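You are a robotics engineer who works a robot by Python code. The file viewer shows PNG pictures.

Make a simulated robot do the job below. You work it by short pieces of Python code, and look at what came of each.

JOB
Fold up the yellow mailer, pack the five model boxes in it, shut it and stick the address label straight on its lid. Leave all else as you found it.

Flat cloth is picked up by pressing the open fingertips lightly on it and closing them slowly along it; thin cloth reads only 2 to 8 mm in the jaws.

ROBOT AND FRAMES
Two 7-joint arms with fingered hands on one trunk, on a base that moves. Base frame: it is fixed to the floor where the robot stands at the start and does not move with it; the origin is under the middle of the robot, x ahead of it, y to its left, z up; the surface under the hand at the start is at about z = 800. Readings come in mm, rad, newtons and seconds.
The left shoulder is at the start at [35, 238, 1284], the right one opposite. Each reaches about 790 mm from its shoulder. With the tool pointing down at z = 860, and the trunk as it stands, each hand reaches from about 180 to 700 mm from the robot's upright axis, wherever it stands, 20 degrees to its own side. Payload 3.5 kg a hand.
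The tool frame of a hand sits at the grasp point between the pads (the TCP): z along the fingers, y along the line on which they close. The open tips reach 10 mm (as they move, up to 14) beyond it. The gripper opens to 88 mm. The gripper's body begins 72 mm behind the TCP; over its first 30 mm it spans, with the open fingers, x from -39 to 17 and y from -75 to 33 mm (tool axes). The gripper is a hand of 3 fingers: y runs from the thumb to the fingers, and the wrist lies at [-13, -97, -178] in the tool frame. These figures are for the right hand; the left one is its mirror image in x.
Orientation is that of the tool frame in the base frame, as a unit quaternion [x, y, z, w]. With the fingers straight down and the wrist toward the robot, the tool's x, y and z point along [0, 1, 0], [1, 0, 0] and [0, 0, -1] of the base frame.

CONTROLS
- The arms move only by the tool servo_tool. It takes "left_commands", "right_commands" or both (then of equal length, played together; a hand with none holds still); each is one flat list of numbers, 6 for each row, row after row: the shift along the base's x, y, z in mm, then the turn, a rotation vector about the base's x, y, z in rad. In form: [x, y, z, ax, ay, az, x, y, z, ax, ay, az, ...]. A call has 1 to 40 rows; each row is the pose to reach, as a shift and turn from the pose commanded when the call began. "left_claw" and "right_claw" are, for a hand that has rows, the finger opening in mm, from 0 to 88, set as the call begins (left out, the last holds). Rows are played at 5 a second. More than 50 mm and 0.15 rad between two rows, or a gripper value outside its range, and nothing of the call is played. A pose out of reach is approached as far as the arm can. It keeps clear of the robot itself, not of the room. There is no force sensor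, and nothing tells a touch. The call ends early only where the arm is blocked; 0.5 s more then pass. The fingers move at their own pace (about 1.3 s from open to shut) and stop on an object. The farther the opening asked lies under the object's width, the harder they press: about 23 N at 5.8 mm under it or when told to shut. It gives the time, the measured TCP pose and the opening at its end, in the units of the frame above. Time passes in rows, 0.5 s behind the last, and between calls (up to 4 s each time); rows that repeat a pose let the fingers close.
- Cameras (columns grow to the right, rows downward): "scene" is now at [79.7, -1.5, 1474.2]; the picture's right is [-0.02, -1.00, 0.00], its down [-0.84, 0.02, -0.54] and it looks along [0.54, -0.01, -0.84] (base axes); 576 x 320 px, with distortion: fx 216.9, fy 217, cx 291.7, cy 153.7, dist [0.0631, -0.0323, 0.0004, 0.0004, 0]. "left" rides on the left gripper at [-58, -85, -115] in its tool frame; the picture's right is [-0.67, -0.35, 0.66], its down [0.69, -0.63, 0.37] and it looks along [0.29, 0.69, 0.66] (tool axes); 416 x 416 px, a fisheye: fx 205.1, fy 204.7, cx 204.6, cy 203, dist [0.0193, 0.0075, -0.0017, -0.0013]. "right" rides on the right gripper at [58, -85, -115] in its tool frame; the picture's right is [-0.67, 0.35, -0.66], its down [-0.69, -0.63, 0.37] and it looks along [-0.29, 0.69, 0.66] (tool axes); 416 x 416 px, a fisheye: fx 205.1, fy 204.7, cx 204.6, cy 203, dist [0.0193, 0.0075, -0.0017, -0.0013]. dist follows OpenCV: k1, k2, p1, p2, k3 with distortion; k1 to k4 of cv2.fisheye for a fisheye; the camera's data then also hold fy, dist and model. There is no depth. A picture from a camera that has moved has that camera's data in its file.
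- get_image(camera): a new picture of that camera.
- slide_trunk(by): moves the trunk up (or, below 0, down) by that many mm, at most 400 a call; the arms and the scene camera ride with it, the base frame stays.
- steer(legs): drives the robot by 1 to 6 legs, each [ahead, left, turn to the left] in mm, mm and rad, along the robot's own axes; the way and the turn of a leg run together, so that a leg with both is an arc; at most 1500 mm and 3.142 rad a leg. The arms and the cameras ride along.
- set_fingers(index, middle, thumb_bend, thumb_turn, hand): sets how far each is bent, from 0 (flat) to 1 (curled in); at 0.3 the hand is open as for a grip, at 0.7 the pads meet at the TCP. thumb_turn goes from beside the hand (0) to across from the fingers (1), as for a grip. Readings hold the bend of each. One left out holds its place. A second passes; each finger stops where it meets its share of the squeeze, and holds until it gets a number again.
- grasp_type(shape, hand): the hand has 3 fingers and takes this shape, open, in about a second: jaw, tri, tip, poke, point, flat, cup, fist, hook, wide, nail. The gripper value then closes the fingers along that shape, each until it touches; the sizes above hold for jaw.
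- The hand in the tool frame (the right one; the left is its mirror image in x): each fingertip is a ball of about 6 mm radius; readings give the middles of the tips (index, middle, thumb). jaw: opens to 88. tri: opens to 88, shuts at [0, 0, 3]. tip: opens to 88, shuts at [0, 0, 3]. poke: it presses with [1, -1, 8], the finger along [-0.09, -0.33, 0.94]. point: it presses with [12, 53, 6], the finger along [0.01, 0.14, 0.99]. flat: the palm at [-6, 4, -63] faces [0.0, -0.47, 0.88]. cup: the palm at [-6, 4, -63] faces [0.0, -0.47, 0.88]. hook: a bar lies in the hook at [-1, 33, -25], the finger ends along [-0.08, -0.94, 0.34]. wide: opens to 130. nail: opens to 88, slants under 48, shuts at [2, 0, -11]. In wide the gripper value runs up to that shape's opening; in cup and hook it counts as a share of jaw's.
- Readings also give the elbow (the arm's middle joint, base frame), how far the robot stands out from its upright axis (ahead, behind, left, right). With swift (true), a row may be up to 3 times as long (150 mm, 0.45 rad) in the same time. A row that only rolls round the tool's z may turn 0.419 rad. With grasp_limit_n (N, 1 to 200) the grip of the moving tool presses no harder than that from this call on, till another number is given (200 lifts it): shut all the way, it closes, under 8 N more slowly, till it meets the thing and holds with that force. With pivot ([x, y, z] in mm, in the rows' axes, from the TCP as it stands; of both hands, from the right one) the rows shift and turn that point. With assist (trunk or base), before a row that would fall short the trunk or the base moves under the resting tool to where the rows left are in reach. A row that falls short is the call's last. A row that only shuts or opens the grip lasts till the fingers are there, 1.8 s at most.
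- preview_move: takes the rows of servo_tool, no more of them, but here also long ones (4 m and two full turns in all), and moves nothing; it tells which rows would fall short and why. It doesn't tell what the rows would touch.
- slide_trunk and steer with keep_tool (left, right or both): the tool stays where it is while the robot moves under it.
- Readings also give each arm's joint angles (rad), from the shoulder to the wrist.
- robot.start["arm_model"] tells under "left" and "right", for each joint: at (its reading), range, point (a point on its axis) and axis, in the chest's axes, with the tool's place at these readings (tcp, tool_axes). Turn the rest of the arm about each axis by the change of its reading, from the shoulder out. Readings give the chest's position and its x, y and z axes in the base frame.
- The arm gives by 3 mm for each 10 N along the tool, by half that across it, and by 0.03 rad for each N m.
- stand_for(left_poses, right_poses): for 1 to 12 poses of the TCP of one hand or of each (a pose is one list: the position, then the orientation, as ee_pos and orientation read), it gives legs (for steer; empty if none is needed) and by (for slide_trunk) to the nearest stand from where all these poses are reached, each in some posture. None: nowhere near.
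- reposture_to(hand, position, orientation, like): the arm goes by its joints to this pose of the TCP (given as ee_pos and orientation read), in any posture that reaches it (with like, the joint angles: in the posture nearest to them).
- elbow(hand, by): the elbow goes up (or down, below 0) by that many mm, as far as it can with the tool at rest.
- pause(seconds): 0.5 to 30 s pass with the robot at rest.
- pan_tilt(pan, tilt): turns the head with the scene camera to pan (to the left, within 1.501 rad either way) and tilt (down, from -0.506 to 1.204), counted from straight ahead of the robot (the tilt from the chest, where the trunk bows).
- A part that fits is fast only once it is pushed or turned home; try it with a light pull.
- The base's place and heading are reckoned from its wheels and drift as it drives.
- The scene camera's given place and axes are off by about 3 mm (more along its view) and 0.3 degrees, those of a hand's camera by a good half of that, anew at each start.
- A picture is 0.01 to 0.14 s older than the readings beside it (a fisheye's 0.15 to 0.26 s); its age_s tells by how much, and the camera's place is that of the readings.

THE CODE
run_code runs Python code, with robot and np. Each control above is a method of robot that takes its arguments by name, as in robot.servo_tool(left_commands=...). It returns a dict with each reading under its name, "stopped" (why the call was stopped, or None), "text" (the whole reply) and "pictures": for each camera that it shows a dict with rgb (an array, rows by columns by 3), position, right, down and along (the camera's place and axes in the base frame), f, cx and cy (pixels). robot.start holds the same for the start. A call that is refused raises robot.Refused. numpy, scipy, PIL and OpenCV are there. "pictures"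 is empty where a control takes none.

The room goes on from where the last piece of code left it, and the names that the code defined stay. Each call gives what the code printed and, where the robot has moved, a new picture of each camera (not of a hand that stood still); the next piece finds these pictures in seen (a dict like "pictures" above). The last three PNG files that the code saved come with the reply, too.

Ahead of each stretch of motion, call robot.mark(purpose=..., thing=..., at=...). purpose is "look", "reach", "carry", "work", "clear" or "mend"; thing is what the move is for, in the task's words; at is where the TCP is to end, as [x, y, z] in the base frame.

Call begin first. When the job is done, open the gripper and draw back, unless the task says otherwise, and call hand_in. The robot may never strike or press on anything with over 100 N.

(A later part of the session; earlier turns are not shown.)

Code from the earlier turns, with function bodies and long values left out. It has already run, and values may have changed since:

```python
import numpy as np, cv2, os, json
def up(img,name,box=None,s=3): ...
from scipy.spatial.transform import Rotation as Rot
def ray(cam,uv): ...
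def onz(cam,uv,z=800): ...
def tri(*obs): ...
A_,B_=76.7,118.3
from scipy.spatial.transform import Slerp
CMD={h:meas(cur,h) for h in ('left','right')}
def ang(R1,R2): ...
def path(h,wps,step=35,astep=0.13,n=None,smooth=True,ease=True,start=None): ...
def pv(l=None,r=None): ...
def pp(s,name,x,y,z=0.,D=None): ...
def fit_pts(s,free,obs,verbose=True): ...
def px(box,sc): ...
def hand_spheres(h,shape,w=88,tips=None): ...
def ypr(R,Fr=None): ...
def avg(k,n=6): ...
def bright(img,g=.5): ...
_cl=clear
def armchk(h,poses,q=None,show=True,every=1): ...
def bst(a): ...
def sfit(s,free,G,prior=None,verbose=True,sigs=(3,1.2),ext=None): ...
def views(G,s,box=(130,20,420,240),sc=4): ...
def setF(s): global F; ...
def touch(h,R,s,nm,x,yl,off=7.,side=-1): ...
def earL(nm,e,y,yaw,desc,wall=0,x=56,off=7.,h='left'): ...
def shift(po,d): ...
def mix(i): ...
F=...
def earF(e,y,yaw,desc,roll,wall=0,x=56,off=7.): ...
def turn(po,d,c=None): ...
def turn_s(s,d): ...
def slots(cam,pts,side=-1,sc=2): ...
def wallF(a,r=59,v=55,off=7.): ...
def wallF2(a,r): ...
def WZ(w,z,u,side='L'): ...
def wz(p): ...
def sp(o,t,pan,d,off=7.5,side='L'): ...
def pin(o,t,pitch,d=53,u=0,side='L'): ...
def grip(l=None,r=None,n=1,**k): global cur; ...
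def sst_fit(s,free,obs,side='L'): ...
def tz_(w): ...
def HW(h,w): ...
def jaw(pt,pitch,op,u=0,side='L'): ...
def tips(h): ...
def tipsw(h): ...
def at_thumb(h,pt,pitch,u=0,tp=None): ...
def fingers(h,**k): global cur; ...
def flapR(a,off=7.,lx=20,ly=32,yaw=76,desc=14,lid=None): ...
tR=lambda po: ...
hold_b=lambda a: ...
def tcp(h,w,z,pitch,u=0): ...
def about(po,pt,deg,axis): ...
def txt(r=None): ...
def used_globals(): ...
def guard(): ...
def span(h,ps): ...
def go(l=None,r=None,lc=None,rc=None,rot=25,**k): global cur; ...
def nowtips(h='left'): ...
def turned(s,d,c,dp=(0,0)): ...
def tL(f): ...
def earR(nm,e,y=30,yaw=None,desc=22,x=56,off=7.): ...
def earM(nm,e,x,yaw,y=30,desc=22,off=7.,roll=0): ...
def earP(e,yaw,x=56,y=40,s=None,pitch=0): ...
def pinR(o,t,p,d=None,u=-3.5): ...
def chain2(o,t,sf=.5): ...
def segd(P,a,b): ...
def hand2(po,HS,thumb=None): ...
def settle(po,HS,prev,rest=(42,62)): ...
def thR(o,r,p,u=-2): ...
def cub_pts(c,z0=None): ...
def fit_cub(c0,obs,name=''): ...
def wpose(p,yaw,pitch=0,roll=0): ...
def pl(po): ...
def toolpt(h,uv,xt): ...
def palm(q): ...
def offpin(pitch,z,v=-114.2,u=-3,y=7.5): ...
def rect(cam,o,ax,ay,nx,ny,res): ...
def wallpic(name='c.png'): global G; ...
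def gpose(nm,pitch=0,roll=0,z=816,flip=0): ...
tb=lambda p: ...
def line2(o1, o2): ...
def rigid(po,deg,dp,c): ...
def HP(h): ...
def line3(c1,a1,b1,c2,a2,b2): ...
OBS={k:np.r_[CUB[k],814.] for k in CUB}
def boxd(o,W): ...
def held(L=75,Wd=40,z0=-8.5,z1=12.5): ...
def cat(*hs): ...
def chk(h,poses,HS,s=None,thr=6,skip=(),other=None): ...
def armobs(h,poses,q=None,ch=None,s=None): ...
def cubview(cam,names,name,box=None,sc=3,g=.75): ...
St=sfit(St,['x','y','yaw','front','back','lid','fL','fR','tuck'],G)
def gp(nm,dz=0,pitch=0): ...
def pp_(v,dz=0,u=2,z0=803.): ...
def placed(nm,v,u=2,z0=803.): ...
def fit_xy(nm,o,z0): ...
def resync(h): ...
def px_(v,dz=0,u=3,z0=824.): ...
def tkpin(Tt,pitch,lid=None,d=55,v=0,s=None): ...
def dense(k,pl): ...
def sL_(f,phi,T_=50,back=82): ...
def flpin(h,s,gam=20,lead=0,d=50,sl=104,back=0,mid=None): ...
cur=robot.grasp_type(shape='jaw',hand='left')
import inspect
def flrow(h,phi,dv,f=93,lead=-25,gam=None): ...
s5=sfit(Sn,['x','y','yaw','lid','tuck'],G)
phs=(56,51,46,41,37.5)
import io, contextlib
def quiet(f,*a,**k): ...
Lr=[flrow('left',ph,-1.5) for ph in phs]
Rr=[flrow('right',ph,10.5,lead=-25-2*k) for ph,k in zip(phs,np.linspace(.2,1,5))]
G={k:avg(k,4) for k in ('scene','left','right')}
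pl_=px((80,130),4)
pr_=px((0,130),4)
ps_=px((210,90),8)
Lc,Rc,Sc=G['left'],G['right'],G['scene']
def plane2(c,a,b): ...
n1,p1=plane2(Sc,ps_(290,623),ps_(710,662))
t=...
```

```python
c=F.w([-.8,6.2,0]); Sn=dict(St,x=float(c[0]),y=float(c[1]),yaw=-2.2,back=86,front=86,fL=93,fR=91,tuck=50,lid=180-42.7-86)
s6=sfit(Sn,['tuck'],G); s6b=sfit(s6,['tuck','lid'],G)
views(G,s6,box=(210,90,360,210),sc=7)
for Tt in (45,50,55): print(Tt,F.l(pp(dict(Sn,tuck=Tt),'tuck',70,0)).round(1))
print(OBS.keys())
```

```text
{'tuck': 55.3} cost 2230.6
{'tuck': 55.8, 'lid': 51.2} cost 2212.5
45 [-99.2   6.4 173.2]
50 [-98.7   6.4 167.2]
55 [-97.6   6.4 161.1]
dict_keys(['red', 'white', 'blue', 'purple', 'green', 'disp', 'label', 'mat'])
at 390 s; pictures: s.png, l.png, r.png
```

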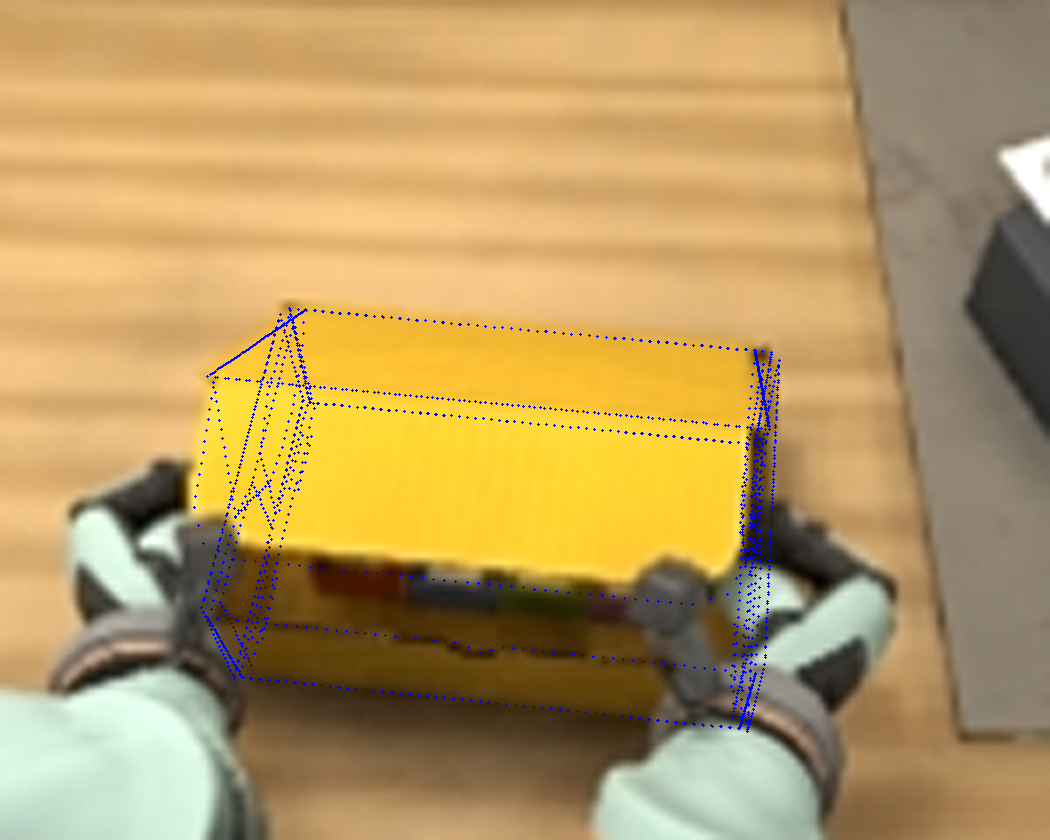

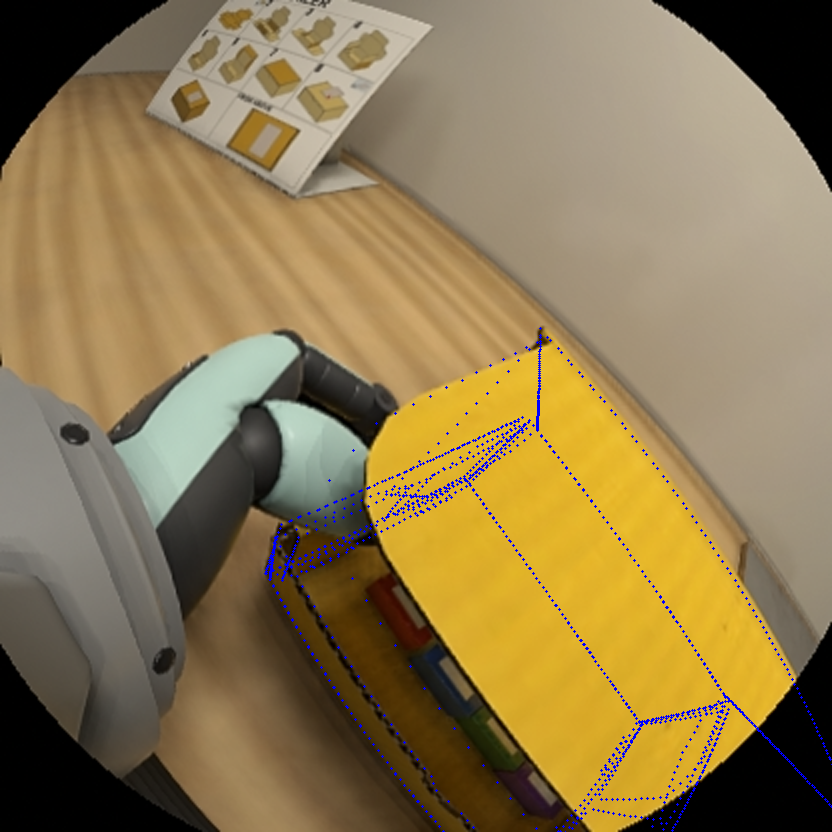

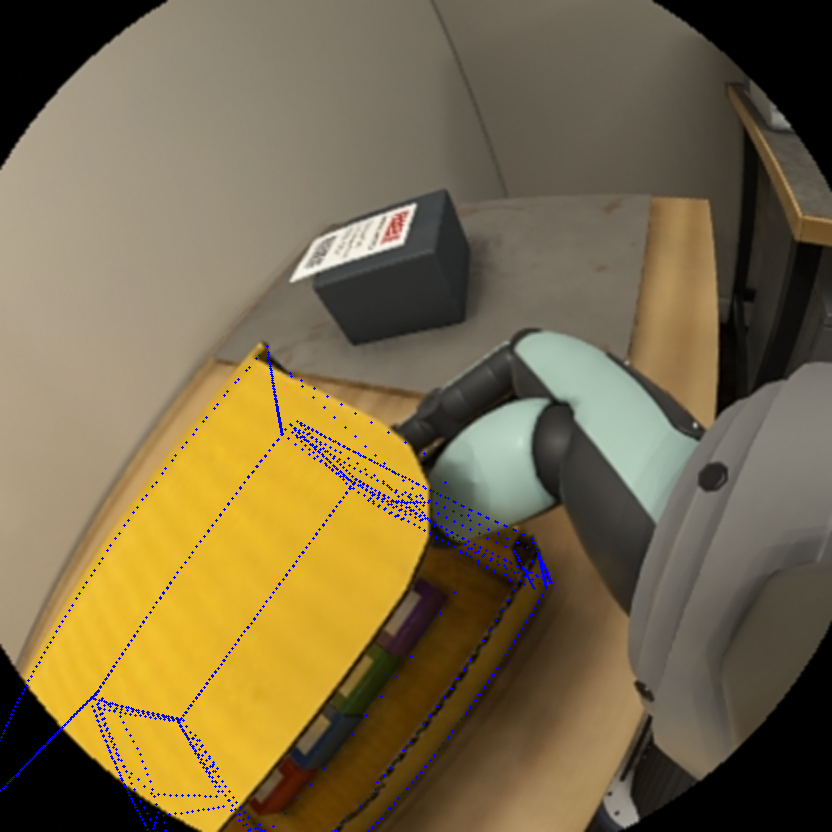

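```python
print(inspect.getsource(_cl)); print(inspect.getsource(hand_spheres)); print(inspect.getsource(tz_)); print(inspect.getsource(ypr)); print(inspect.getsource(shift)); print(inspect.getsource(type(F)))
print(ypr(CMD['left'][1]),ypr(CMD['right'][1]))
```

```text
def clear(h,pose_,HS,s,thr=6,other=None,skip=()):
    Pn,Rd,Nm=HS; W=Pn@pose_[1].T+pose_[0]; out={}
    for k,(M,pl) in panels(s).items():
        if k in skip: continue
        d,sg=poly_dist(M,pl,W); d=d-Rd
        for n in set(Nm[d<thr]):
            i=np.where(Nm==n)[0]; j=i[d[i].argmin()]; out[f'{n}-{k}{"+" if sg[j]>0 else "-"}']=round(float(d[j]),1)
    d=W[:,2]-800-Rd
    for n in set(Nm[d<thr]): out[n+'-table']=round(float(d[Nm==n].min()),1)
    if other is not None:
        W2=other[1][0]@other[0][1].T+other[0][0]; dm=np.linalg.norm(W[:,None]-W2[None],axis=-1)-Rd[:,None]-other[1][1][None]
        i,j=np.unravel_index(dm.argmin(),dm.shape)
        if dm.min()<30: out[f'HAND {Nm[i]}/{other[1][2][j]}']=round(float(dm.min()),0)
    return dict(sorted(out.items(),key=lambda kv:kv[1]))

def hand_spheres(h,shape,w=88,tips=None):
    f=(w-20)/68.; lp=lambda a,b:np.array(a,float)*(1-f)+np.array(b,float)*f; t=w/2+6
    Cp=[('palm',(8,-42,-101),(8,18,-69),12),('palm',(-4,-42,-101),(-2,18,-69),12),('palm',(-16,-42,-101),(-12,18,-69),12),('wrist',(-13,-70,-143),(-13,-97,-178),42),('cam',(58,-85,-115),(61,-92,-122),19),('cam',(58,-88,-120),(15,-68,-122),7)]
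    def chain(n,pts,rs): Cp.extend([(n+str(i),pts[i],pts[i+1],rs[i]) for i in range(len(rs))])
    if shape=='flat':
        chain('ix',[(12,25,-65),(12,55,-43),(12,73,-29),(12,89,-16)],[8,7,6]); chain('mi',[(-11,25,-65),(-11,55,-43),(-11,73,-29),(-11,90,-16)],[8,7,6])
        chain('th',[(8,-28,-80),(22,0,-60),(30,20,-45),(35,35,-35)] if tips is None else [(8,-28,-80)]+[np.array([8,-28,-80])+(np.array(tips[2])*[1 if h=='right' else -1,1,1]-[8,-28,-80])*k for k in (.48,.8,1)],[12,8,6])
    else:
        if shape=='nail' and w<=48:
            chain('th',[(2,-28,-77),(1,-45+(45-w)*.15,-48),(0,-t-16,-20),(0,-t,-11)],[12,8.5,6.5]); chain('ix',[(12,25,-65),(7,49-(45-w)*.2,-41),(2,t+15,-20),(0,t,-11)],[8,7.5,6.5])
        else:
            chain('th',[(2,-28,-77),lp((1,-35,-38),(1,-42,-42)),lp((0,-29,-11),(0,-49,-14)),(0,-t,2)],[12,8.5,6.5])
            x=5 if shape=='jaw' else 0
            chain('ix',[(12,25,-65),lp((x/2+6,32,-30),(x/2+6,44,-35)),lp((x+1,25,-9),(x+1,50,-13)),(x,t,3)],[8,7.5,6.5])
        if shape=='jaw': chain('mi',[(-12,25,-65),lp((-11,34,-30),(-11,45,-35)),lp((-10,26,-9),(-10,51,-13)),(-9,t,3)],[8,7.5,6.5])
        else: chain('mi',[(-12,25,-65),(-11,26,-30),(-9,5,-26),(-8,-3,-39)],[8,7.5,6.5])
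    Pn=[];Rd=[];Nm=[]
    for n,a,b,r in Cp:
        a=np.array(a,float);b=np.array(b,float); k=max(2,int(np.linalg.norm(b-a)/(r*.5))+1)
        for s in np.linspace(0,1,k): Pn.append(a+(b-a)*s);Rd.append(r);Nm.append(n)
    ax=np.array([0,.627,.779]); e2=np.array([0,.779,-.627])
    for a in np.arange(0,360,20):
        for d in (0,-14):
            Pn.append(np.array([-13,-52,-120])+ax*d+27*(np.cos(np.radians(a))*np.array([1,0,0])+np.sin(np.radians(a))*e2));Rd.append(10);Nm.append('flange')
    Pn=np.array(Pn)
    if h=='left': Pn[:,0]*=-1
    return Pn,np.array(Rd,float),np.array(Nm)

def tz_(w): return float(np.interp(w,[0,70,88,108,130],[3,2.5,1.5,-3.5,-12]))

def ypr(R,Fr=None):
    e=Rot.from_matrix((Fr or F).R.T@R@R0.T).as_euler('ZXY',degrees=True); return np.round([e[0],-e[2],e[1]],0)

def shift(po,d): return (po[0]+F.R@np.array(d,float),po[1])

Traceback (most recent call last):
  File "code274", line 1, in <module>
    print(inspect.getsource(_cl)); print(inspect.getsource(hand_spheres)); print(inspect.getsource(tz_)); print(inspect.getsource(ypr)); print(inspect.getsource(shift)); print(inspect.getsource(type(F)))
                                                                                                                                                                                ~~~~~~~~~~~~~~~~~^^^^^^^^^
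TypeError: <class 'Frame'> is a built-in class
at 390 s; pictures: none, as the robot has not moved
```

```python
HH=np.array([81.7,74.]); LLID=151.5; VC=6.3
def pushpose(phi,Tt,dt=40,w=50,v=VC,gap=6.5,dp=0,H=None,info=False):
    H=HH if H is None else H; a,b=np.radians(phi),np.radians(phi-Tt)
    Tp=H+LLID*np.array([-np.cos(a),np.sin(a)]); e=np.array([-np.cos(b),np.sin(b)]); n=np.array([np.sin(b),np.cos(b)])
    th=Tp+dt*e+gap*n; ld=np.array([np.cos(a),-np.sin(a)]); ln=np.array([np.sin(a),np.cos(a)]); q=Tp+gap*ln-th; D=w+12
    aa=-(q@ld)+np.sqrt((q@ld)**2-q@q+D*D); fg=q+aa*ld; pit=np.degrees(np.arctan2(fg[1],fg[0]))+dp
    R=F.ori(0,pit,0); p=F.w([th[0],v,th[1]])-R@np.array([0,-D/2,2.5])
    if info: print('phi',phi,'T',Tt,'thumb',th.round(1),'a',round(aa,1),'pitch',round(pit,1),'tip',(Tp+64*e).round(1))
    return p,R
def sS(phi,Tt): return dict(Sn,lid=180-phi-86,tuck=Tt)
for ph,Tt in ((42.5,56),(42,70),(41,90),(39,105),(30,107),(25,107),(19,105)): pushpose(ph,Tt,info=True)
print(ypr(CMD['left'][1]),ypr(CMD['right'][1]))
holdL=pushpose(42.5,57)
p0,R0_=CMD['left']
w1=(p0+F.R@np.array([-3,4,2])-R0_[:,2]*0,R0_)
w2=(p0+F.R@np.array([-30,14,8]),R0_)
def midR(Ra,Rb,k): return Slerp([0,1],Rot.from_matrix([Ra,Rb]))(k).as_matrix()
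w3=(F.w([-75,165,140]),midR(R0_,holdL[1],.2))
w4=(F.w([-72,160,198]),midR(R0_,holdL[1],.45))
w5=(F.w([-52,75,205]),midR(R0_,holdL[1],.8))
w6=(holdL[0]+[0,0,16],holdL[1])
PL1=path('left',[w2,w3,w4,w5,w6],step=35)
print(len(PL1),np.degrees(ang(R0_,holdL[1])))
sc_=dict(Sn,tuck=52)
chk('left',PL1,lambda i:HW('left',24 if i<2 else 50),sc_,thr=10,other=(CMD['right'],HW('right',3)))
t=pv(PL1+[holdL]); q=armobs('left',PL1+[holdL],s=sc_)
```

```text
phi 42.5 T 56 thumb [-70.4 173.3] a 22.7 pitch -7.0 tip [-92.2 161.4]
phi 42 T 70 thumb [-69.3 162.3] a 25.9 pitch 0.5 tip [-87.4 145.3]
phi 41 T 90 thumb [-63.8 147.5] a 34.5 pitch 7.6 tip [-74.6 125.1]
phi 39 T 105 thumb [-58.2 135.4] a 44.7 pitch 10.0 tip [-62.1 110.9]
phi 30 T 107 thumb [-64.8 112.2] a 46.3 pitch 18.8 tip [-63.9  87.4]
phi 25 T 107 thumb [-67.6  99.3] a 46.3 pitch 23.8 tip [-64.5  74.6]
phi 19 T 105 thumb [-70.8  83.9] a 44.7 pitch 30.0 tip [-66.   59.5]
[ 96. -30. -60.] [-96. -32.  60.]
16 99.94523021488101
  row 1 {'mi2-sL-': 6.9, 'th2-fL+': 7.0, 'mi2-oL-': 8.2, 'ix2-fL-': 9.2}
  row 16 {'mi2-lid-': 9.6, 'ix2-lid-': 9.7}
preview: every row is in reach
left fingertips at the last pose, as now bent (base frame): [[454.0, -63.0, 969.0], [456.0, -48.0, 969.0], [447.0, -57.0, 970.0]]
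left arm {'table': (149, 1), 'err': (-101, 14), 'near': (247, 10), 'far': (-338, 1), 'disp': (428, 17), 'label': (445, 17), 'lid': (135, 17), 'fL': (142, 17), 'fR': (223, 17), 'tuck': (83, 1)} end elbow [ 361.  116. 1405.] [ 2.11  0.41 -2.54  2.15  2.83  0.8  -0.2 ]
at 390 s; pictures: scene
```

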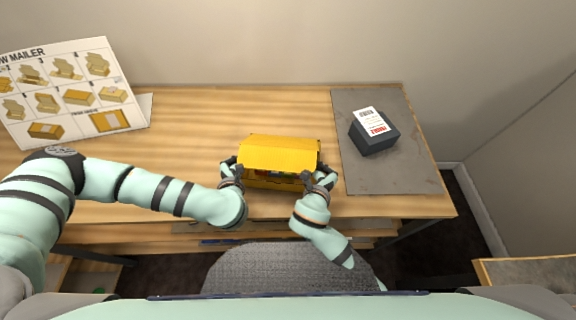

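```python
w2=(p0+F.R@np.array([-32,12,8]),R0_)
w3=(F.w([-68,168,132]),midR(R0_,holdL[1],.25))
w4=(F.w([-42,168,180]),midR(R0_,holdL[1],.6))
w5=(F.w([-28,95,208]),midR(R0_,holdL[1],.9))
w6=(holdL[0]+[0,0,20],holdL[1])
PL1=path('left',[w2,w3,w4,w5,w6],step=35)
print(len(PL1))
chk('left',PL1,HW('left',50),sc_,thr=10,other=(CMD['right'],HW('right',3)))
rest=[holdL]+[pushpose(*a) for a in ((42,70),(41,90),(39,105),(34,107),(30,107),(25,107),(19,105))]
t=pv(PL1+rest); q,o=armchk('left',PL1+rest,every=2)
```

```text
17
  row 1 {'mi2-oL-': 9.9, 'mi2-sL-': 10.0}
preview: left hand would fall short: row 23, 24, 25 (row 23: the arm would meet the other arm; short by 5.0 mm and 0.035 rad; the last pose is in reach with the trunk moved by 50.0 mm; with assist the robot looks for a place from which the rows are in reach)
left fingertips at the last pose, as now bent (base frame): [[450.0, -63.0, 901.0], [451.0, -48.0, 902.0], [443.0, -57.0, 898.0]]
0 err 0.0 table 152 sign 335 reach 337 wrist [-228.   96.  194.] elbow [ 280.  298. 1119.] [ 0.92  0.77 -1.79  2.12  2.2   2.04 -0.26]
2 err 0.0 table 177 sign 334 reach 302 wrist [-241.  143.  218.] elbow [ 266.  337. 1159.] [ 0.97  0.96 -1.86  2.26  2.26  1.88 -0.31]
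4 err 0.0 table 204 sign 337 reach 282 wrist [-234.  183.  248.] elbow [ 254.  364. 1209.] [ 1.09  1.13 -1.92  2.34  2.42  1.62 -0.4 ]
6 err 0.0 table 237 sign 332 reach 273 wrist [-212.  194.  284.] elbow [ 257.  368. 1252.] [ 1.25  1.2  -1.95  2.38  2.65  1.43 -0.58]
8 err 0.1 table 274 sign 306 reach 282 wrist [-181.  200.  322.] elbow [ 318.  288. 1369.] [ 1.87  0.96 -2.53  2.34  2.82  1.19 -0.27]
10 err 22.6 table 287 sign 311 reach 283 wrist [-171.  201.  335.] elbow [ 313.  287. 1383.] [ 1.93  0.98 -2.54  2.34  2.82  1.08 -0.43]
12 err 48.6 table 297 sign 317 reach 286 wrist [-162.  175.  345.] elbow [ 329.  249. 1400.] [ 2.    0.85 -2.54  2.33  2.82  1.04 -0.5 ]
14 err 65.7 table 299 sign 341 reach 298 wrist [-149.  138.  347.] elbow [ 348.  188. 1412.] [ 2.08  0.65 -2.54  2.28  2.83  0.96 -0.43]
16 err 0.1 table 331 sign 466 reach 350 wrist [-116.   19.  379.] elbow [ 326.   41. 1450.] [ 2.34  0.23 -2.44  2.07  0.99 -0.58  2.75]
18 err 0.2 table 294 sign 402 reach 343 wrist [-137.   19.  342.] elbow [ 364.   93. 1396.] [ 2.08  0.35 -2.29  2.1   0.98 -1.03  2.8 ]
20 err 0.0 table 253 sign 353 reach 345 wrist [-155.   19.  301.] elbow [ 384.  139. 1321.] [ 1.8   0.42 -2.15  2.09  0.9  -1.46  2.85]
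22 err 0.0 table 214 sign 335 reach 344 wrist [-185.   19.  262.] elbow [ 384.  163. 1251.] [ 1.56  0.43 -2.08  2.09  0.81 -1.81  2.93]
24 err 0.1 table 165 sign 332 reach 359 wrist [-218.   19.  207.] elbow [ 359.  190. 1160.] [ 1.25  0.44 -2.    2.03  0.58 -2.11  2.92]
at 390 s; pictures: scene
```

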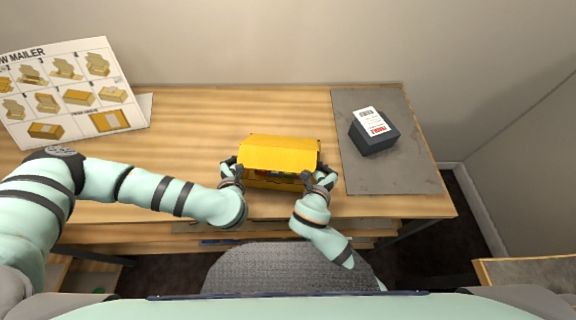

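```python
def pushpose(phi,Tt,dt=40,w=50,v=VC,gap=6.5,dp=0,H=None,info=False,rho=35):
    H=HH if H is None else H; a,b=np.radians(phi),np.radians(phi-Tt)
    Tp=H+LLID*np.array([-np.cos(a),np.sin(a)]); e=np.array([-np.cos(b),np.sin(b)]); n=np.array([np.sin(b),np.cos(b)])
    th=Tp+dt*e+gap*n; ld=np.array([np.cos(a),-np.sin(a)]); ln=np.array([np.sin(a),np.cos(a)]); q=Tp+gap*ln-th
    Ry=Rot.from_euler('y',-rho,degrees=True).as_matrix(); tt=np.array([0,-(w/2+6.5),2.5]); tf=np.array([8.5,w/2+6,2.5]); dv_=Ry@(tf-tt); D=np.hypot(dv_[1],dv_[2])
    aa=-(q@ld)+np.sqrt((q@ld)**2-q@q+D*D); fg=q+aa*ld; pit=np.degrees(np.arctan2(fg[1],fg[0])+np.arctan2(dv_[2],dv_[1]))+dp
    R=F.ori(0,pit,0)@Ry; p=F.w([th[0],v,th[1]])-R@tt
    if info: print('phi',phi,'T',Tt,'thumb',th.round(1),'a',round(aa,1),'pitch',round(pit,1),'tip',(Tp+64*e).round(1),'z',(F.R.T@R[:,2]).round(2))
    return p,R
seqT=((42.5,57),(42,70),(41,90),(39,105),(34,107),(30,107),(25,107),(19,105))
for rho in (30,42):
    rest=[pushpose(*a,rho=rho,info=i in(0,7)) for i,a in enumerate(seqT)]; holdL=rest[0]
    chk('left',rest,HW('left',50),lambda i:sS(*seqT[i]),thr=6)
    w3=(F.w([-68,168,132]),midR(R0_,holdL[1],.25)); w4=(F.w([-42,168,180]),midR(R0_,holdL[1],.6)); w5=(F.w([-28,95,208]),midR(R0_,holdL[1],.9)); w6=(holdL[0]+[0,0,20],holdL[1])
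    PL1=path('left',[w2,w3,w4,w5,w6],step=35); print(len(PL1))
    chk('left',PL1,HW('left',50),sc_,thr=10,other=(CMD['right'],HW('right',3)))
    t=pv(PL1+rest); q,o=armchk('left',PL1+rest,every=3)
```

```text
phi 42.5 T 57 thumb [-70.4 172.6] a 23.7 pitch -3.0 tip [-92.  160.3] z [-0.04 -0.5  -0.86]
phi 19 T 105 thumb [-70.8  83.9] a 45.7 pitch 33.3 tip [-66.   59.5] z [ 0.47 -0.5  -0.72]
  row 1 {'mi2-lid-': -1.8, 'th2-tuck-': -0.5, 'ix2-lid-': 3.6}
  row 2 {'mi2-lid-': -1.8, 'th2-tuck-': -0.5, 'ix2-lid-': 3.1}
  row 3 {'mi2-lid-': -1.7, 'th2-tuck-': -0.7, 'ix2-lid-': 2.6}
  row 4 {'mi2-lid-': -1.7, 'th2-tuck-': -1.0, 'ix2-lid-': 2.6}
  row 5 {'mi2-lid-': -1.8, 'th2-tuck-': -1.0, 'ix2-lid-': 2.5}
  row 6 {'mi2-lid-': -1.9, 'th2-tuck-': -1.0, 'ix2-lid-': 2.5}
  row 7 {'mi2-lid-': -1.9, 'th2-tuck-': -1.0, 'ix2-lid-': 2.4}
  row 8 {'mi2-lid-': -2.0, 'th2-tuck-': -0.9, 'ix2-lid-': 2.3}
15
  row 1 {'mi2-oL-': 9.4, 'mi2-sL-': 9.5}
preview: every row is in reach
left fingertips at the last pose, as now bent (base frame): [[448.0, -62.0, 905.0], [453.0, -49.0, 900.0], [442.0, -56.0, 899.0]]
0 err 0.0 table 152 sign 335 reach 337 wrist [-227.   96.  193.] elbow [ 280.  298. 1119.] [ 0.92  0.77 -1.79  2.12  2.2   2.03 -0.26]
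3 err 0.0 table 184 sign 345 reach 293 wrist [-244.  187.  226.] elbow [ 245.  366. 1192.] [ 1.01  1.11 -1.92  2.3   2.26  1.61 -0.22]
6 err 0.0 table 229 sign 348 reach 285 wrist [-210.  228.  277.] elbow [ 235.  383. 1263.] [ 1.24  1.29 -1.99  2.33  2.51  1.13 -0.3 ]
9 err 0.2 table 281 sign 328 reach 297 wrist [-161.  233.  329.] elbow [ 265.  352. 1342.] [ 1.7   1.24 -2.29  2.28  2.73  0.76 -0.32]
12 err 0.0 table 305 sign 318 reach 313 wrist [-128.  159.  353.] elbow [ 333.  243. 1399.] [ 2.    0.84 -2.44  2.22  2.81  0.7  -0.16]
15 err 0.0 table 278 sign 346 reach 330 wrist [-128.  107.  326.] elbow [ 364.  166. 1387.] [ 2.    0.56 -2.45  2.15  2.79  0.79 -0.05]
18 err 0.0 table 218 sign 344 reach 337 wrist [-156.  107.  266.] elbow [ 382.  153. 1330.] [ 1.84  0.45 -2.49  2.12  2.5   1.3  -0.26]
21 err 0.0 table 156 sign 348 reach 353 wrist [-194.  107.  203.] elbow [ 387.  143. 1261.] [ 1.64  0.35 -2.53  2.05  2.2   1.77 -0.54]
22 err 0.0 table 128 sign 348 reach 368 wrist [-208.  107.  173.] elbow [ 384.  146. 1226.] [ 1.54  0.32 -2.53  1.99  2.05  1.94 -0.69]
phi 42.5 T 57 thumb [-70.4 172.6] a 23.8 pitch -1.7 tip [-92.  160.3] z [-0.02 -0.67 -0.74]
phi 19 T 105 thumb [-70.8  83.9] a 45.9 pitch 34.4 tip [-66.   59.5] z [ 0.42 -0.67 -0.61]
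  row 1 {'mi2-lid-': -1.8, 'th2-tuck-': -0.5, 'ix2-lid-': 5.3}
  row 2 {'mi2-lid-': -1.8, 'th2-tuck-': -0.6, 'ix2-lid-': 4.6}
  row 3 {'mi2-lid-': -1.7, 'th2-tuck-': -0.7, 'ix2-lid-': 3.9}
  row 4 {'mi2-lid-': -1.7, 'th2-tuck-': -1.0, 'ix2-lid-': 3.9}
  row 5 {'mi2-lid-': -1.8, 'th2-tuck-': -1.0, 'ix2-lid-': 3.8}
  row 6 {'mi2-lid-': -1.9, 'th2-tuck-': -1.0, 'ix2-lid-': 3.8}
  row 7 {'mi2-lid-': -1.9, 'th2-tuck-': -1.0, 'ix2-lid-': 3.7}
  row 8 {'mi2-lid-': -2.0, 'th2-tuck-': -0.9, 'ix2-lid-': 3.6}
14
  row 1 {'mi2-oL-': 9.5, 'mi2-sL-': 9.6}
preview: every row is in reach
left fingertips at the last pose, as now bent (base frame): [[447.0, -62.0, 907.0], [453.0, -50.0, 899.0], [442.0, -56.0, 899.0]]
0 err 0.0 table 152 sign 335 reach 337 wrist [-228.   96.  194.] elbow [ 280.  298. 1119.] [ 0.92  0.77 -1.79  2.12  2.2   2.04 -0.26]
3 err 0.0 table 182 sign 348 reach 295 wrist [-246.  197.  223.] elbow [ 239.  371. 1195.] [ 1.    1.14 -1.93  2.29  2.23  1.55 -0.15]
6 err 0.0 table 224 sign 355 reach 295 wrist [-205.  245.  272.] elbow [ 225.  388. 1267.] [ 1.24  1.33 -2.    2.29  2.4   0.99 -0.14]
9 err 0.0 table 272 sign 329 reach 308 wrist [-153.  236.  320.] elbow [ 252.  368. 1312.] [ 1.52  1.29 -2.08  2.24  2.65  0.6  -0.25]
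12 err 0.0 table 276 sign 296 reach 318 wrist [-131.  154.  324.] elbow [ 324.  299. 1321.] [ 1.65  0.97 -2.11  2.2   2.79  0.67 -0.36]
15 err 0.0 table 234 sign 290 reach 329 wrist [-145.  136.  282.] elbow [ 336.  288. 1276.] [ 1.51  0.88 -2.07  2.16  2.58  0.85 -0.43]
18 err 0.0 table 171 sign 296 reach 353 wrist [-165.  136.  219.] elbow [ 327.  291. 1211.] [ 1.29  0.83 -2.03  2.06  2.19  1.07 -0.54]
21 err 0.0 table 103 sign 318 reach 384 wrist [-196.  136.  150.] elbow [ 304.  289. 1146.] [ 1.06  0.76 -2.    1.92  1.77  1.29 -0.65]
at 390 s; pictures: scene
```

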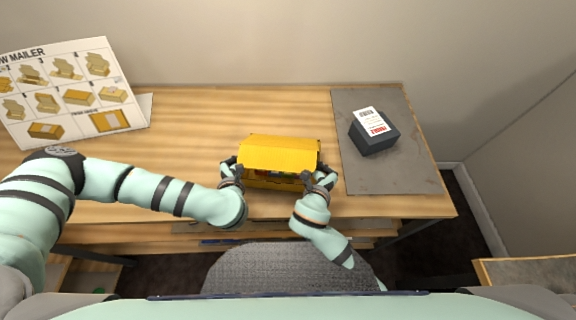

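```python
RHO=42
robot.mark(purpose='reach',thing='tuck flap and lid of the yellow mailer',at=[float(x) for x in PL1[-1][0]])
go(PL1,None,lc=50,rot=100)
print(cur['left_joint angles'],cur['left_fingertips'])
G={k:avg(k,4) for k in ('scene','left','right')}
views(G,sc_,box=(210,90,360,210),sc=7)
```

```text
left 14 rows, span 136 mm 76 deg
left t 393.7 tcp [-38.1   8.4 193.7] err [0.7 0.4 0.2] rot [-0.006  0.006 -0.003] w 49.5 tips [[-7.5, 2.4, 193.5], [-6.7, 12.9, 184.3], [-70.2, 6.4, 192.4]] elbow [337.5, 283.4, 1317.7]
right t 393.7 tcp [-26.4 -96.8  99.9] err [ 0.8 -0.3  0.8] rot [-0.005  0.003 -0.009] w 0.1 tips [[-22.1, -94.9, 103.2], [-29.7, -97.9, 90.5], [-28.0, -86.8, 102.3]] elbow [76.0, -345.8, 956.7]
[1.674, 0.915, -2.117, 2.203, 2.791, 0.7, -0.353] [[-5.0, 30.6, 3.3], [8.9, 31.7, 3.0], [0.1, -32.0, 3.3]]
at 394 s; pictures: scene, left, s.png, l.png, r.png
```

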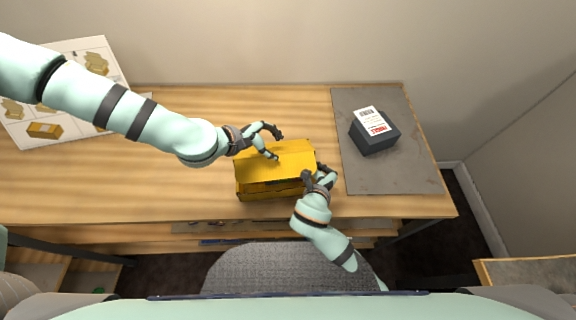

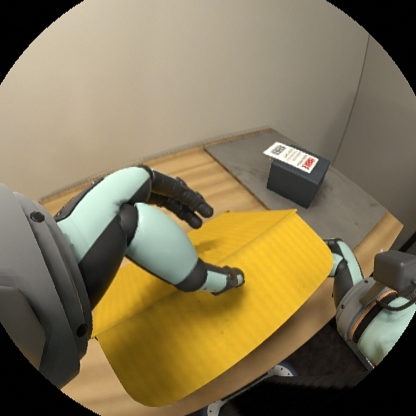

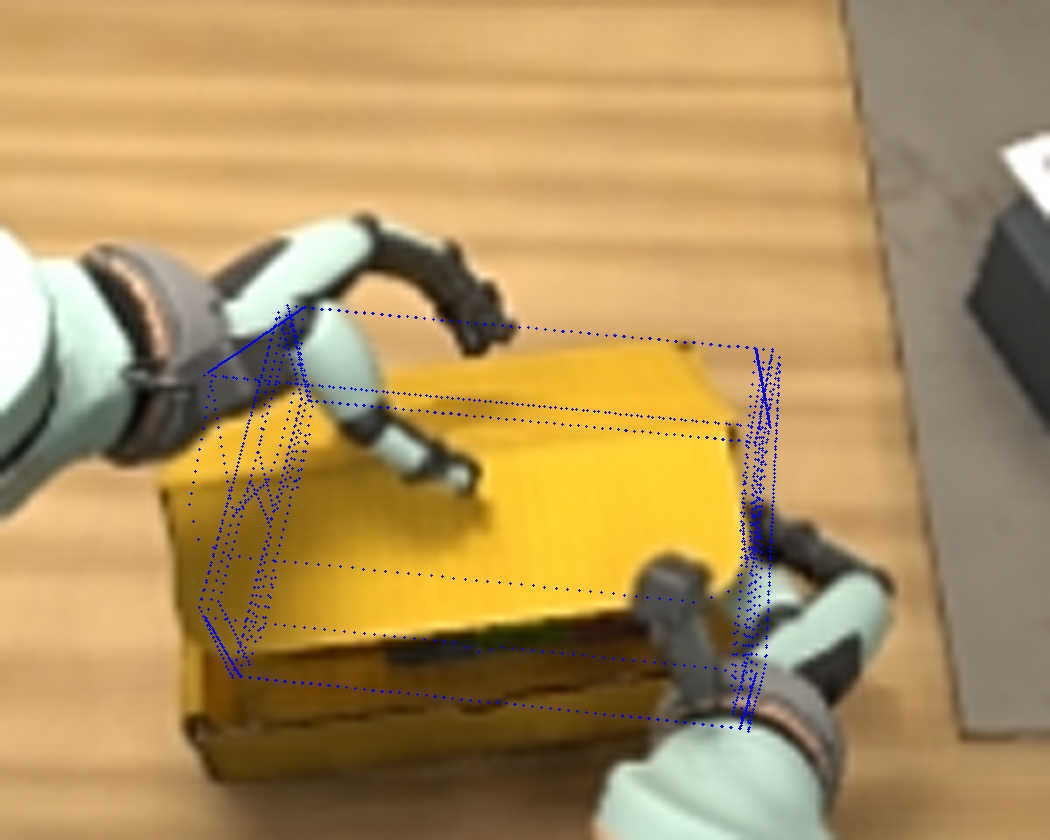

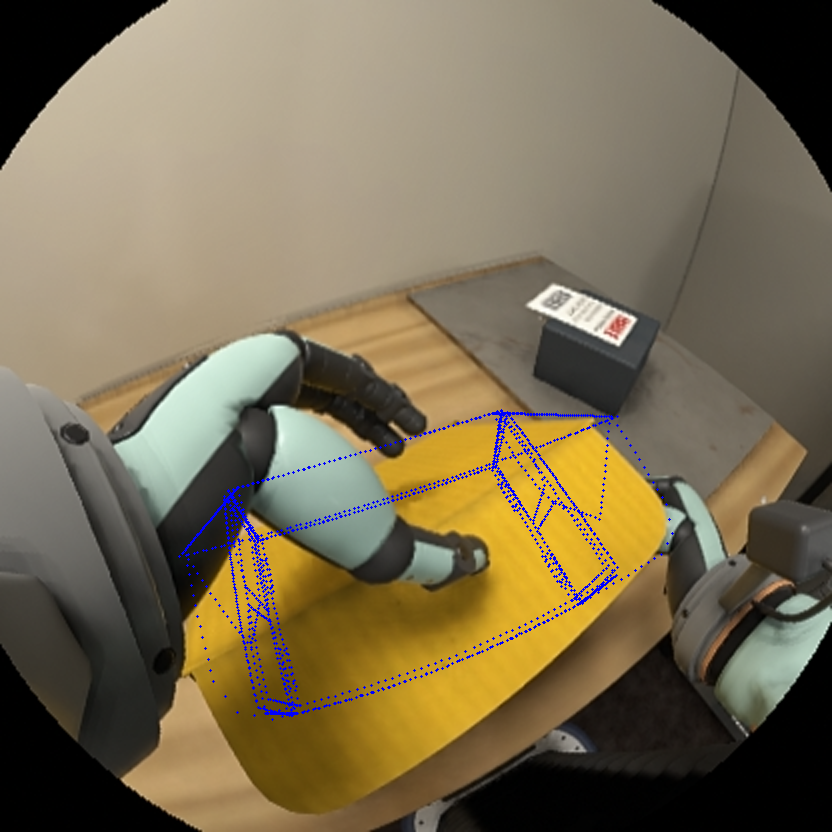

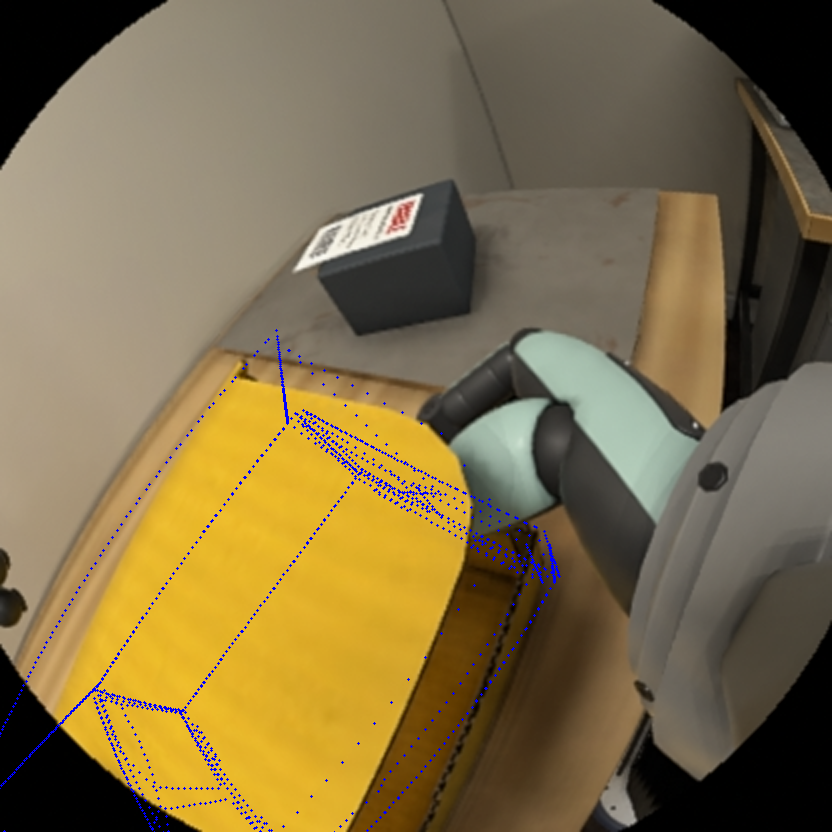

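```python
ps_=px((210,90),7); pl_=px((0,0),2); Lc,Rc,Sc=G['left'],G['right'],G['scene']
obs=[(Sc,ps_(160,483),'lid',151.5,107),(Sc,ps_(738,424),'lid',151.5,-107),(Sc,ps_(688,343),'back',73,-114),(Sc,ps_(215,781),'base',-A_,B_),(Sc,ps_(195,738),'front',73.3,-114.7),
     (Lc,pl_(590,418),'lid',151.5,-107),(Lc,pl_(186,675),'lid',151.5,107),(Rc,pl_(243,362),'lid',151.5,-107),(Rc,pl_(532,553),'front',73.3,114.7)]
s7=fit_pts(dict(sc_,yaw=10,x=470,y=-60),['x','y','yaw','lid'],obs)
s7=sfit(s7,['tuck'],G)
for nm,o in (('lidL',[(Lc,pl_(186,675)),(Sc,ps_(160,483))]),('lidR',[(Rc,pl_(243,362)),(Sc,ps_(738,424)),(Lc,pl_(590,418))])):
    p,res=tri(*o); print(nm,p.round(1),res, pp(s7,'lid',151.5,107 if nm=='lidL' else -107).round(1))
views(G,s7,box=(210,100,360,220),sc=7)
```

```text
{'x': 468.6, 'y': -42.3, 'yaw': 11.7, 'lid': 51.9} res px [0.3 0.6 0.8 0.9 1.7 4.2 3.7 0.3 9.9]
{'tuck': 56.3} cost 417.0
lidL [417.7  55.1 974.6] [1.2 1.2] [416.9  56.2 976. ]
lidR [ 463.1 -153.   973.2] [1.6 2.4 1.9] [ 460.4 -153.3  976. ]
at 394 s; pictures: s.png, l.png, r.png
```

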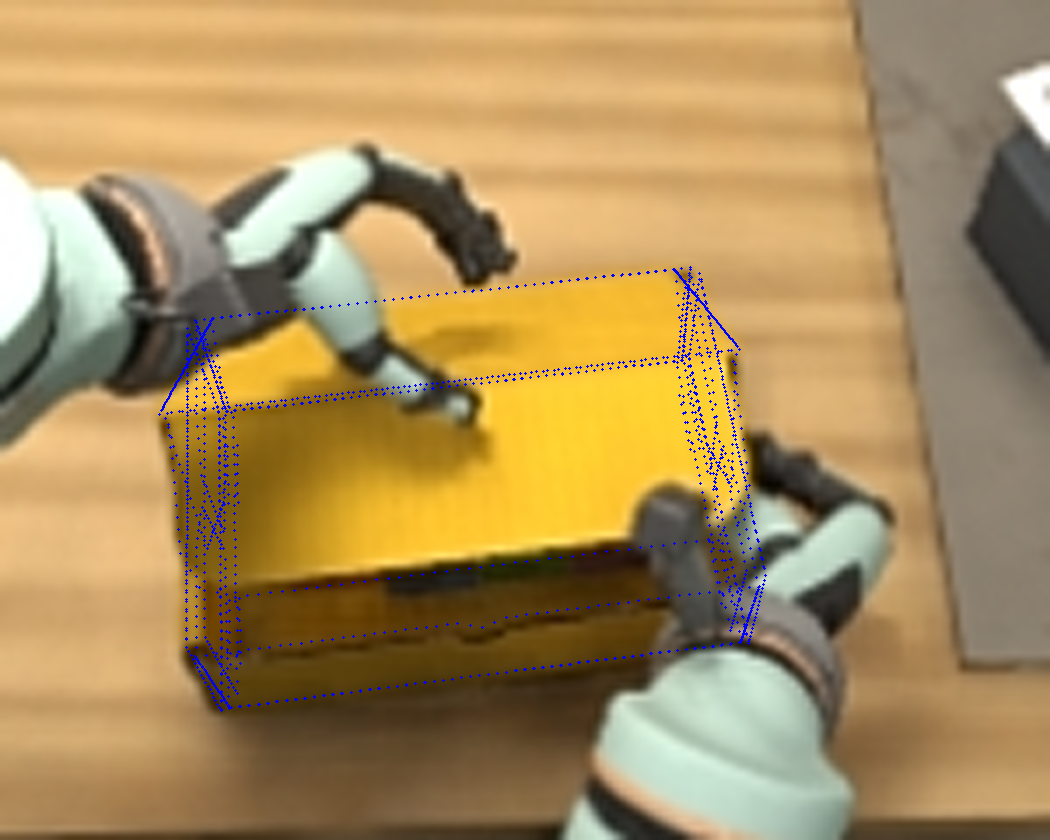

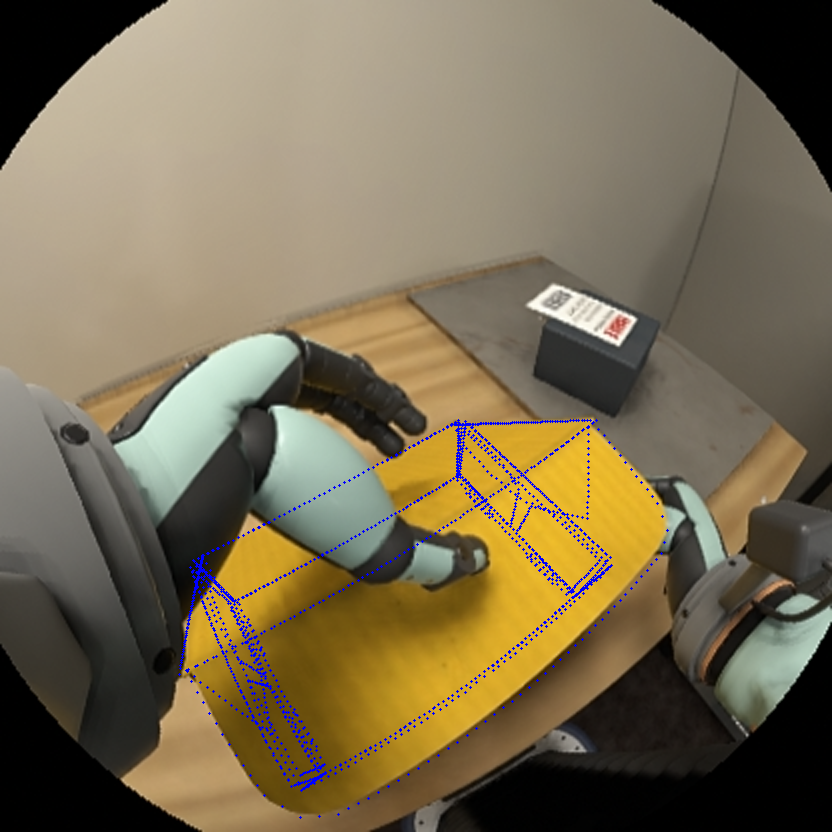

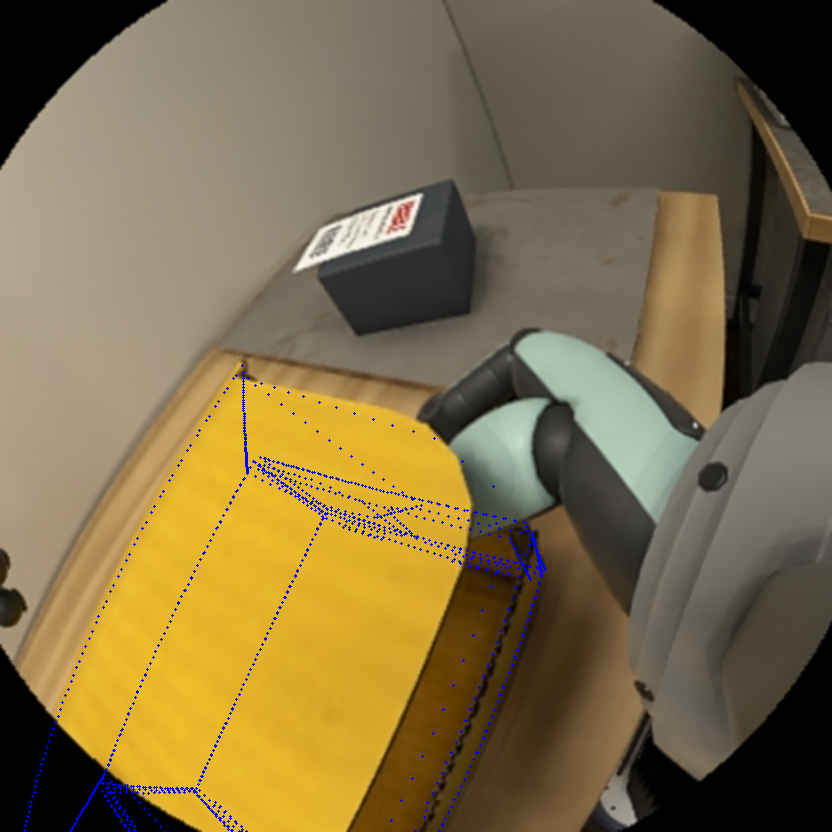

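```python
Sn=dict(s7,x=469.3,y=-42.4,yaw=12.0,tuck=52,fL=90,fR=90,lid=180-41.5-86); St=dict(Sn); setF(St); VC=0.; HH=np.array([81.8,74.])
holdL=pushpose(41.5,56,rho=RHO,info=True)
PL2=path('left',[(holdL[0]+[0,0,14],holdL[1]),holdL],step=18)
chk('left',PL2,HW('left',50),Sn,thr=5,other=(CMD['right'],HW('right',3)))
seqT=((41,70),(40,90),(38,105),(34,107),(30,107),(25,107),(19,105)); rest=[pushpose(*a,rho=RHO) for a in seqT]
t=pv(PL2+rest)
pR,RR=CMD['right']; print(F.l(pR).round(1),ypr(RR))
for nm,Rb in (('A',F.ori(-90,-50,0)),('A2',F.ori(-90,-35,0)),('A3',F.ori(-80,-50,0)),('B',F.ori(90,35,0)),('B2',F.ori(90,50,0))):
    blk=(F.w([112,10,56]),Rb)
    ws=[(pR+F.R@np.array([-32,-12,8]),RR),(F.w([-62,-160,125]),midR(RR,Rb,.15)),(F.w([10,-175,150]),midR(RR,Rb,.5)),(F.w([110,-110,120]),midR(RR,Rb,.85)),(F.w([125,-20,66]),Rb),blk]
    PR1=path('right',ws,step=42); print(nm,len(PR1),round(np.degrees(ang(RR,Rb))))
    chk('right',PR1,HW('right',36),Sn,thr=6,other=(holdL,HW('left',50)),skip=('red','white','blue','green','purple'))
    print(quiet(pv,None,PR1).split('\n')[0][:250]); q=armobs('right',PR1,s=Sn)
```

```text
phi 41.5 T 56 thumb [-72.  170.7] a 23.6 pitch -1.3 tip [-93.6 158.4] z [-0.02 -0.67 -0.74]
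  row 3 {'mi2-lid-': 4.9}
  row 4 {'th2-tuck-': -3.2, 'mi2-lid-': -2.3, 'ix2-lid-': 4.9}
preview: every row is in reach
left fingertips at the last pose, as now bent (base frame): [[449.0, -45.0, 922.0], [452.0, -33.0, 914.0], [399.0, -51.0, 884.0]]
[ -33.4 -113.3   99.1] [-110.  -32.   60.]
A 13 68
every row is in reach
right arm {'table': (159, 1), 'err': (0, 13), 'near': (304, 4), 'far': (-572, 12), 'disp': (194, 11), 'label': (205, 11), 'lid': (39, 13), 'fL': (166, 13), 'fR': (44, 13), 'tuck': (39, 13)} end elbow [ 327. -215. 1082.] [ 0.93 -0.29  0.15  0.71  0.58 -1.79  2.36]
A2 13 63
every row is in reach
right arm {'table': (158, 1), 'err': (0, 13), 'near': (309, 3), 'far': (-582, 13), 'disp': (219, 8), 'label': (234, 8), 'lid': (58, 11), 'fL': (138, 13), 'fR': (63, 11), 'tuck': (58, 11)} end elbow [ 336. -192. 1114.] [ 1.07 -0.34  0.13  0.52  0.37 -1.79  2.5 ]
A3 14 73
  row 1 {'th2-fR+': 5.8}
every row is in reach
right arm {'table': (159, 1), 'err': (0, 14), 'near': (301, 4), 'far': (-583, 13), 'disp': (190, 10), 'label': (201, 12), 'lid': (50, 14), 'fL': (175, 14), 'fR': (55, 14), 'tuck': (50, 14)} end elbow [ 347. -219. 1103.] [ 1.03 -0.24  0.1   0.55  0.66 -1.73  2.19]
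B 25 163
  row 1 {'th2-fR+': 4.9}
  row 25 {'cam-fR-': -1.8, 'cam-lid-': -0.4}
right hand would fall short: row 23, 24, 25 (row 23: the arm is stretched; short by 25.0 mm and 0.087 rad; the last pose is in reach with the trunk moved by -100.0 mm; with assist the robot looks for a place from which the rows are in reach)
right arm {'table': (108, 13), 'err': (-23, 24), 'near': (331, 4), 'far': (-587, 22), 'disp': (28, 18), 'label': (30, 19), 'lid': (49, 25), 'fL': (217, 1), 'fR': (50, 25), 'tuck': (58, 25)} end elbow [ 382. -295. 1111.] [ 1.13  0.15 -1.56  0.39 -0.41  1.22  0.74]
B2 24 156
  row 1 {'th2-fR+': 5.0}
  row 16 {'wrist-disp': 4.2}
  row 17 {'wrist-disp': -6.0}
  row 18 {'wrist-disp': -10.2, 'wrist-label': -6.1}
  row 19 {'wrist-label': -9.6, 'wrist-disp': -8.6}
  row 20 {'wrist-label': -8.6, 'wrist-disp': -7.8}
  row 21 {'wrist-disp': -13.8, 'wrist-label': -6.8}
  row 22 {'wrist-disp': -3.1}
  row 24 {'cam-oR-': -6.1, 'cam-eBR-': -2.5, 'cam-sR+': -2.4, 'cam-iR+': 1.2, 'cam-fR-': 5.2}
right hand would fall short: row 10, 11, 12, 13, 14, 15, 16, 17, 18, 19, 20, 21, 22, 23, 24 (row 10: joint 7 at its end (1 is at the shoulder); short by 7.0 mm and 0.087 rad; the last pose is in reach with the trunk moved by -150.0 mm; with assist th
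right arm {'table': (70, 16), 'err': (-42, 23), 'near': (335, 4), 'far': (-590, 20), 'disp': (-16, 18), 'label': (-15, 19), 'lid': (40, 24), 'fL': (217, 1), 'fR': (39, 24), 'tuck': (60, 24)} end elbow [ 372. -314. 1089.] [ 1.02  0.18 -1.4   0.44 -0.38  1.3   0.58]
at 394 s; pictures: scene
```

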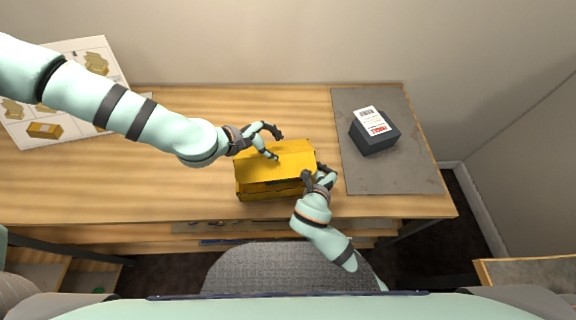

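```python
holdL=pushpose(42,54,rho=RHO)
PL2=path('left',[(holdL[0]+[0,0,14],holdL[1]),holdL],step=18)
robot.mark(purpose='reach',thing='hold the lid of the yellow mailer down',at=[float(x) for x in holdL[0]])
go(PL2,None)
Rb=F.ori(-88,-54,0)
for u in (100,102,104):
    blk=(F.w([u,20,60]),Rb); print(u); chk('right',[blk],HW('right',30),Sn,thr=6)
G={k:avg(k,3) for k in ('scene','left','right')}
views(G,Sn,box=(210,100,360,220),sc=7)
```

```text
left 4 rows, span 33 mm 14 deg
left t 394.9 tcp [-38.9   8.6 174.2] err [0.8 0.6 0.5] rot [-0.005  0.004 -0.005] w 50.5 tips [[-8.3, 2.5, 173.5], [-7.6, 13.0, 164.3], [-71.0, 6.6, 173.4]] elbow [346.4, 276.7, 1294.8]
right t 394.9 tcp [ -32.9 -113.8   99.5] err [ 0.6 -0.4  0.4] rot [-0.004  0.004 -0.009] w 0.2 tips [[-28.2, -112.9, 102.8], [-36.0, -114.3, 90.0], [-31.1, -104.0, 100.6]] elbow [76.0, -345.8, 956.7]
100
  row 1 {'mi0-back-': -0.9, 'mi0-lid-': -0.3, 'palm-lid-': 0.9, 'mi1-back-': 1.5, 'palm-back-': 1.7, 'mi2-back-': 3.4}
102
  row 1 {'mi0-back-': 1.1, 'mi0-lid-': 1.7, 'palm-lid-': 2.2, 'palm-back-': 2.8, 'mi1-back-': 3.5, 'mi2-back-': 5.3}
104
  row 1 {'mi0-back-': 3.1, 'mi0-lid-': 3.6, 'palm-lid-': 3.6, 'palm-back-': 4.1, 'mi1-back-': 5.5}
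at 395 s; pictures: scene, left, s.png, l.png, r.png
```

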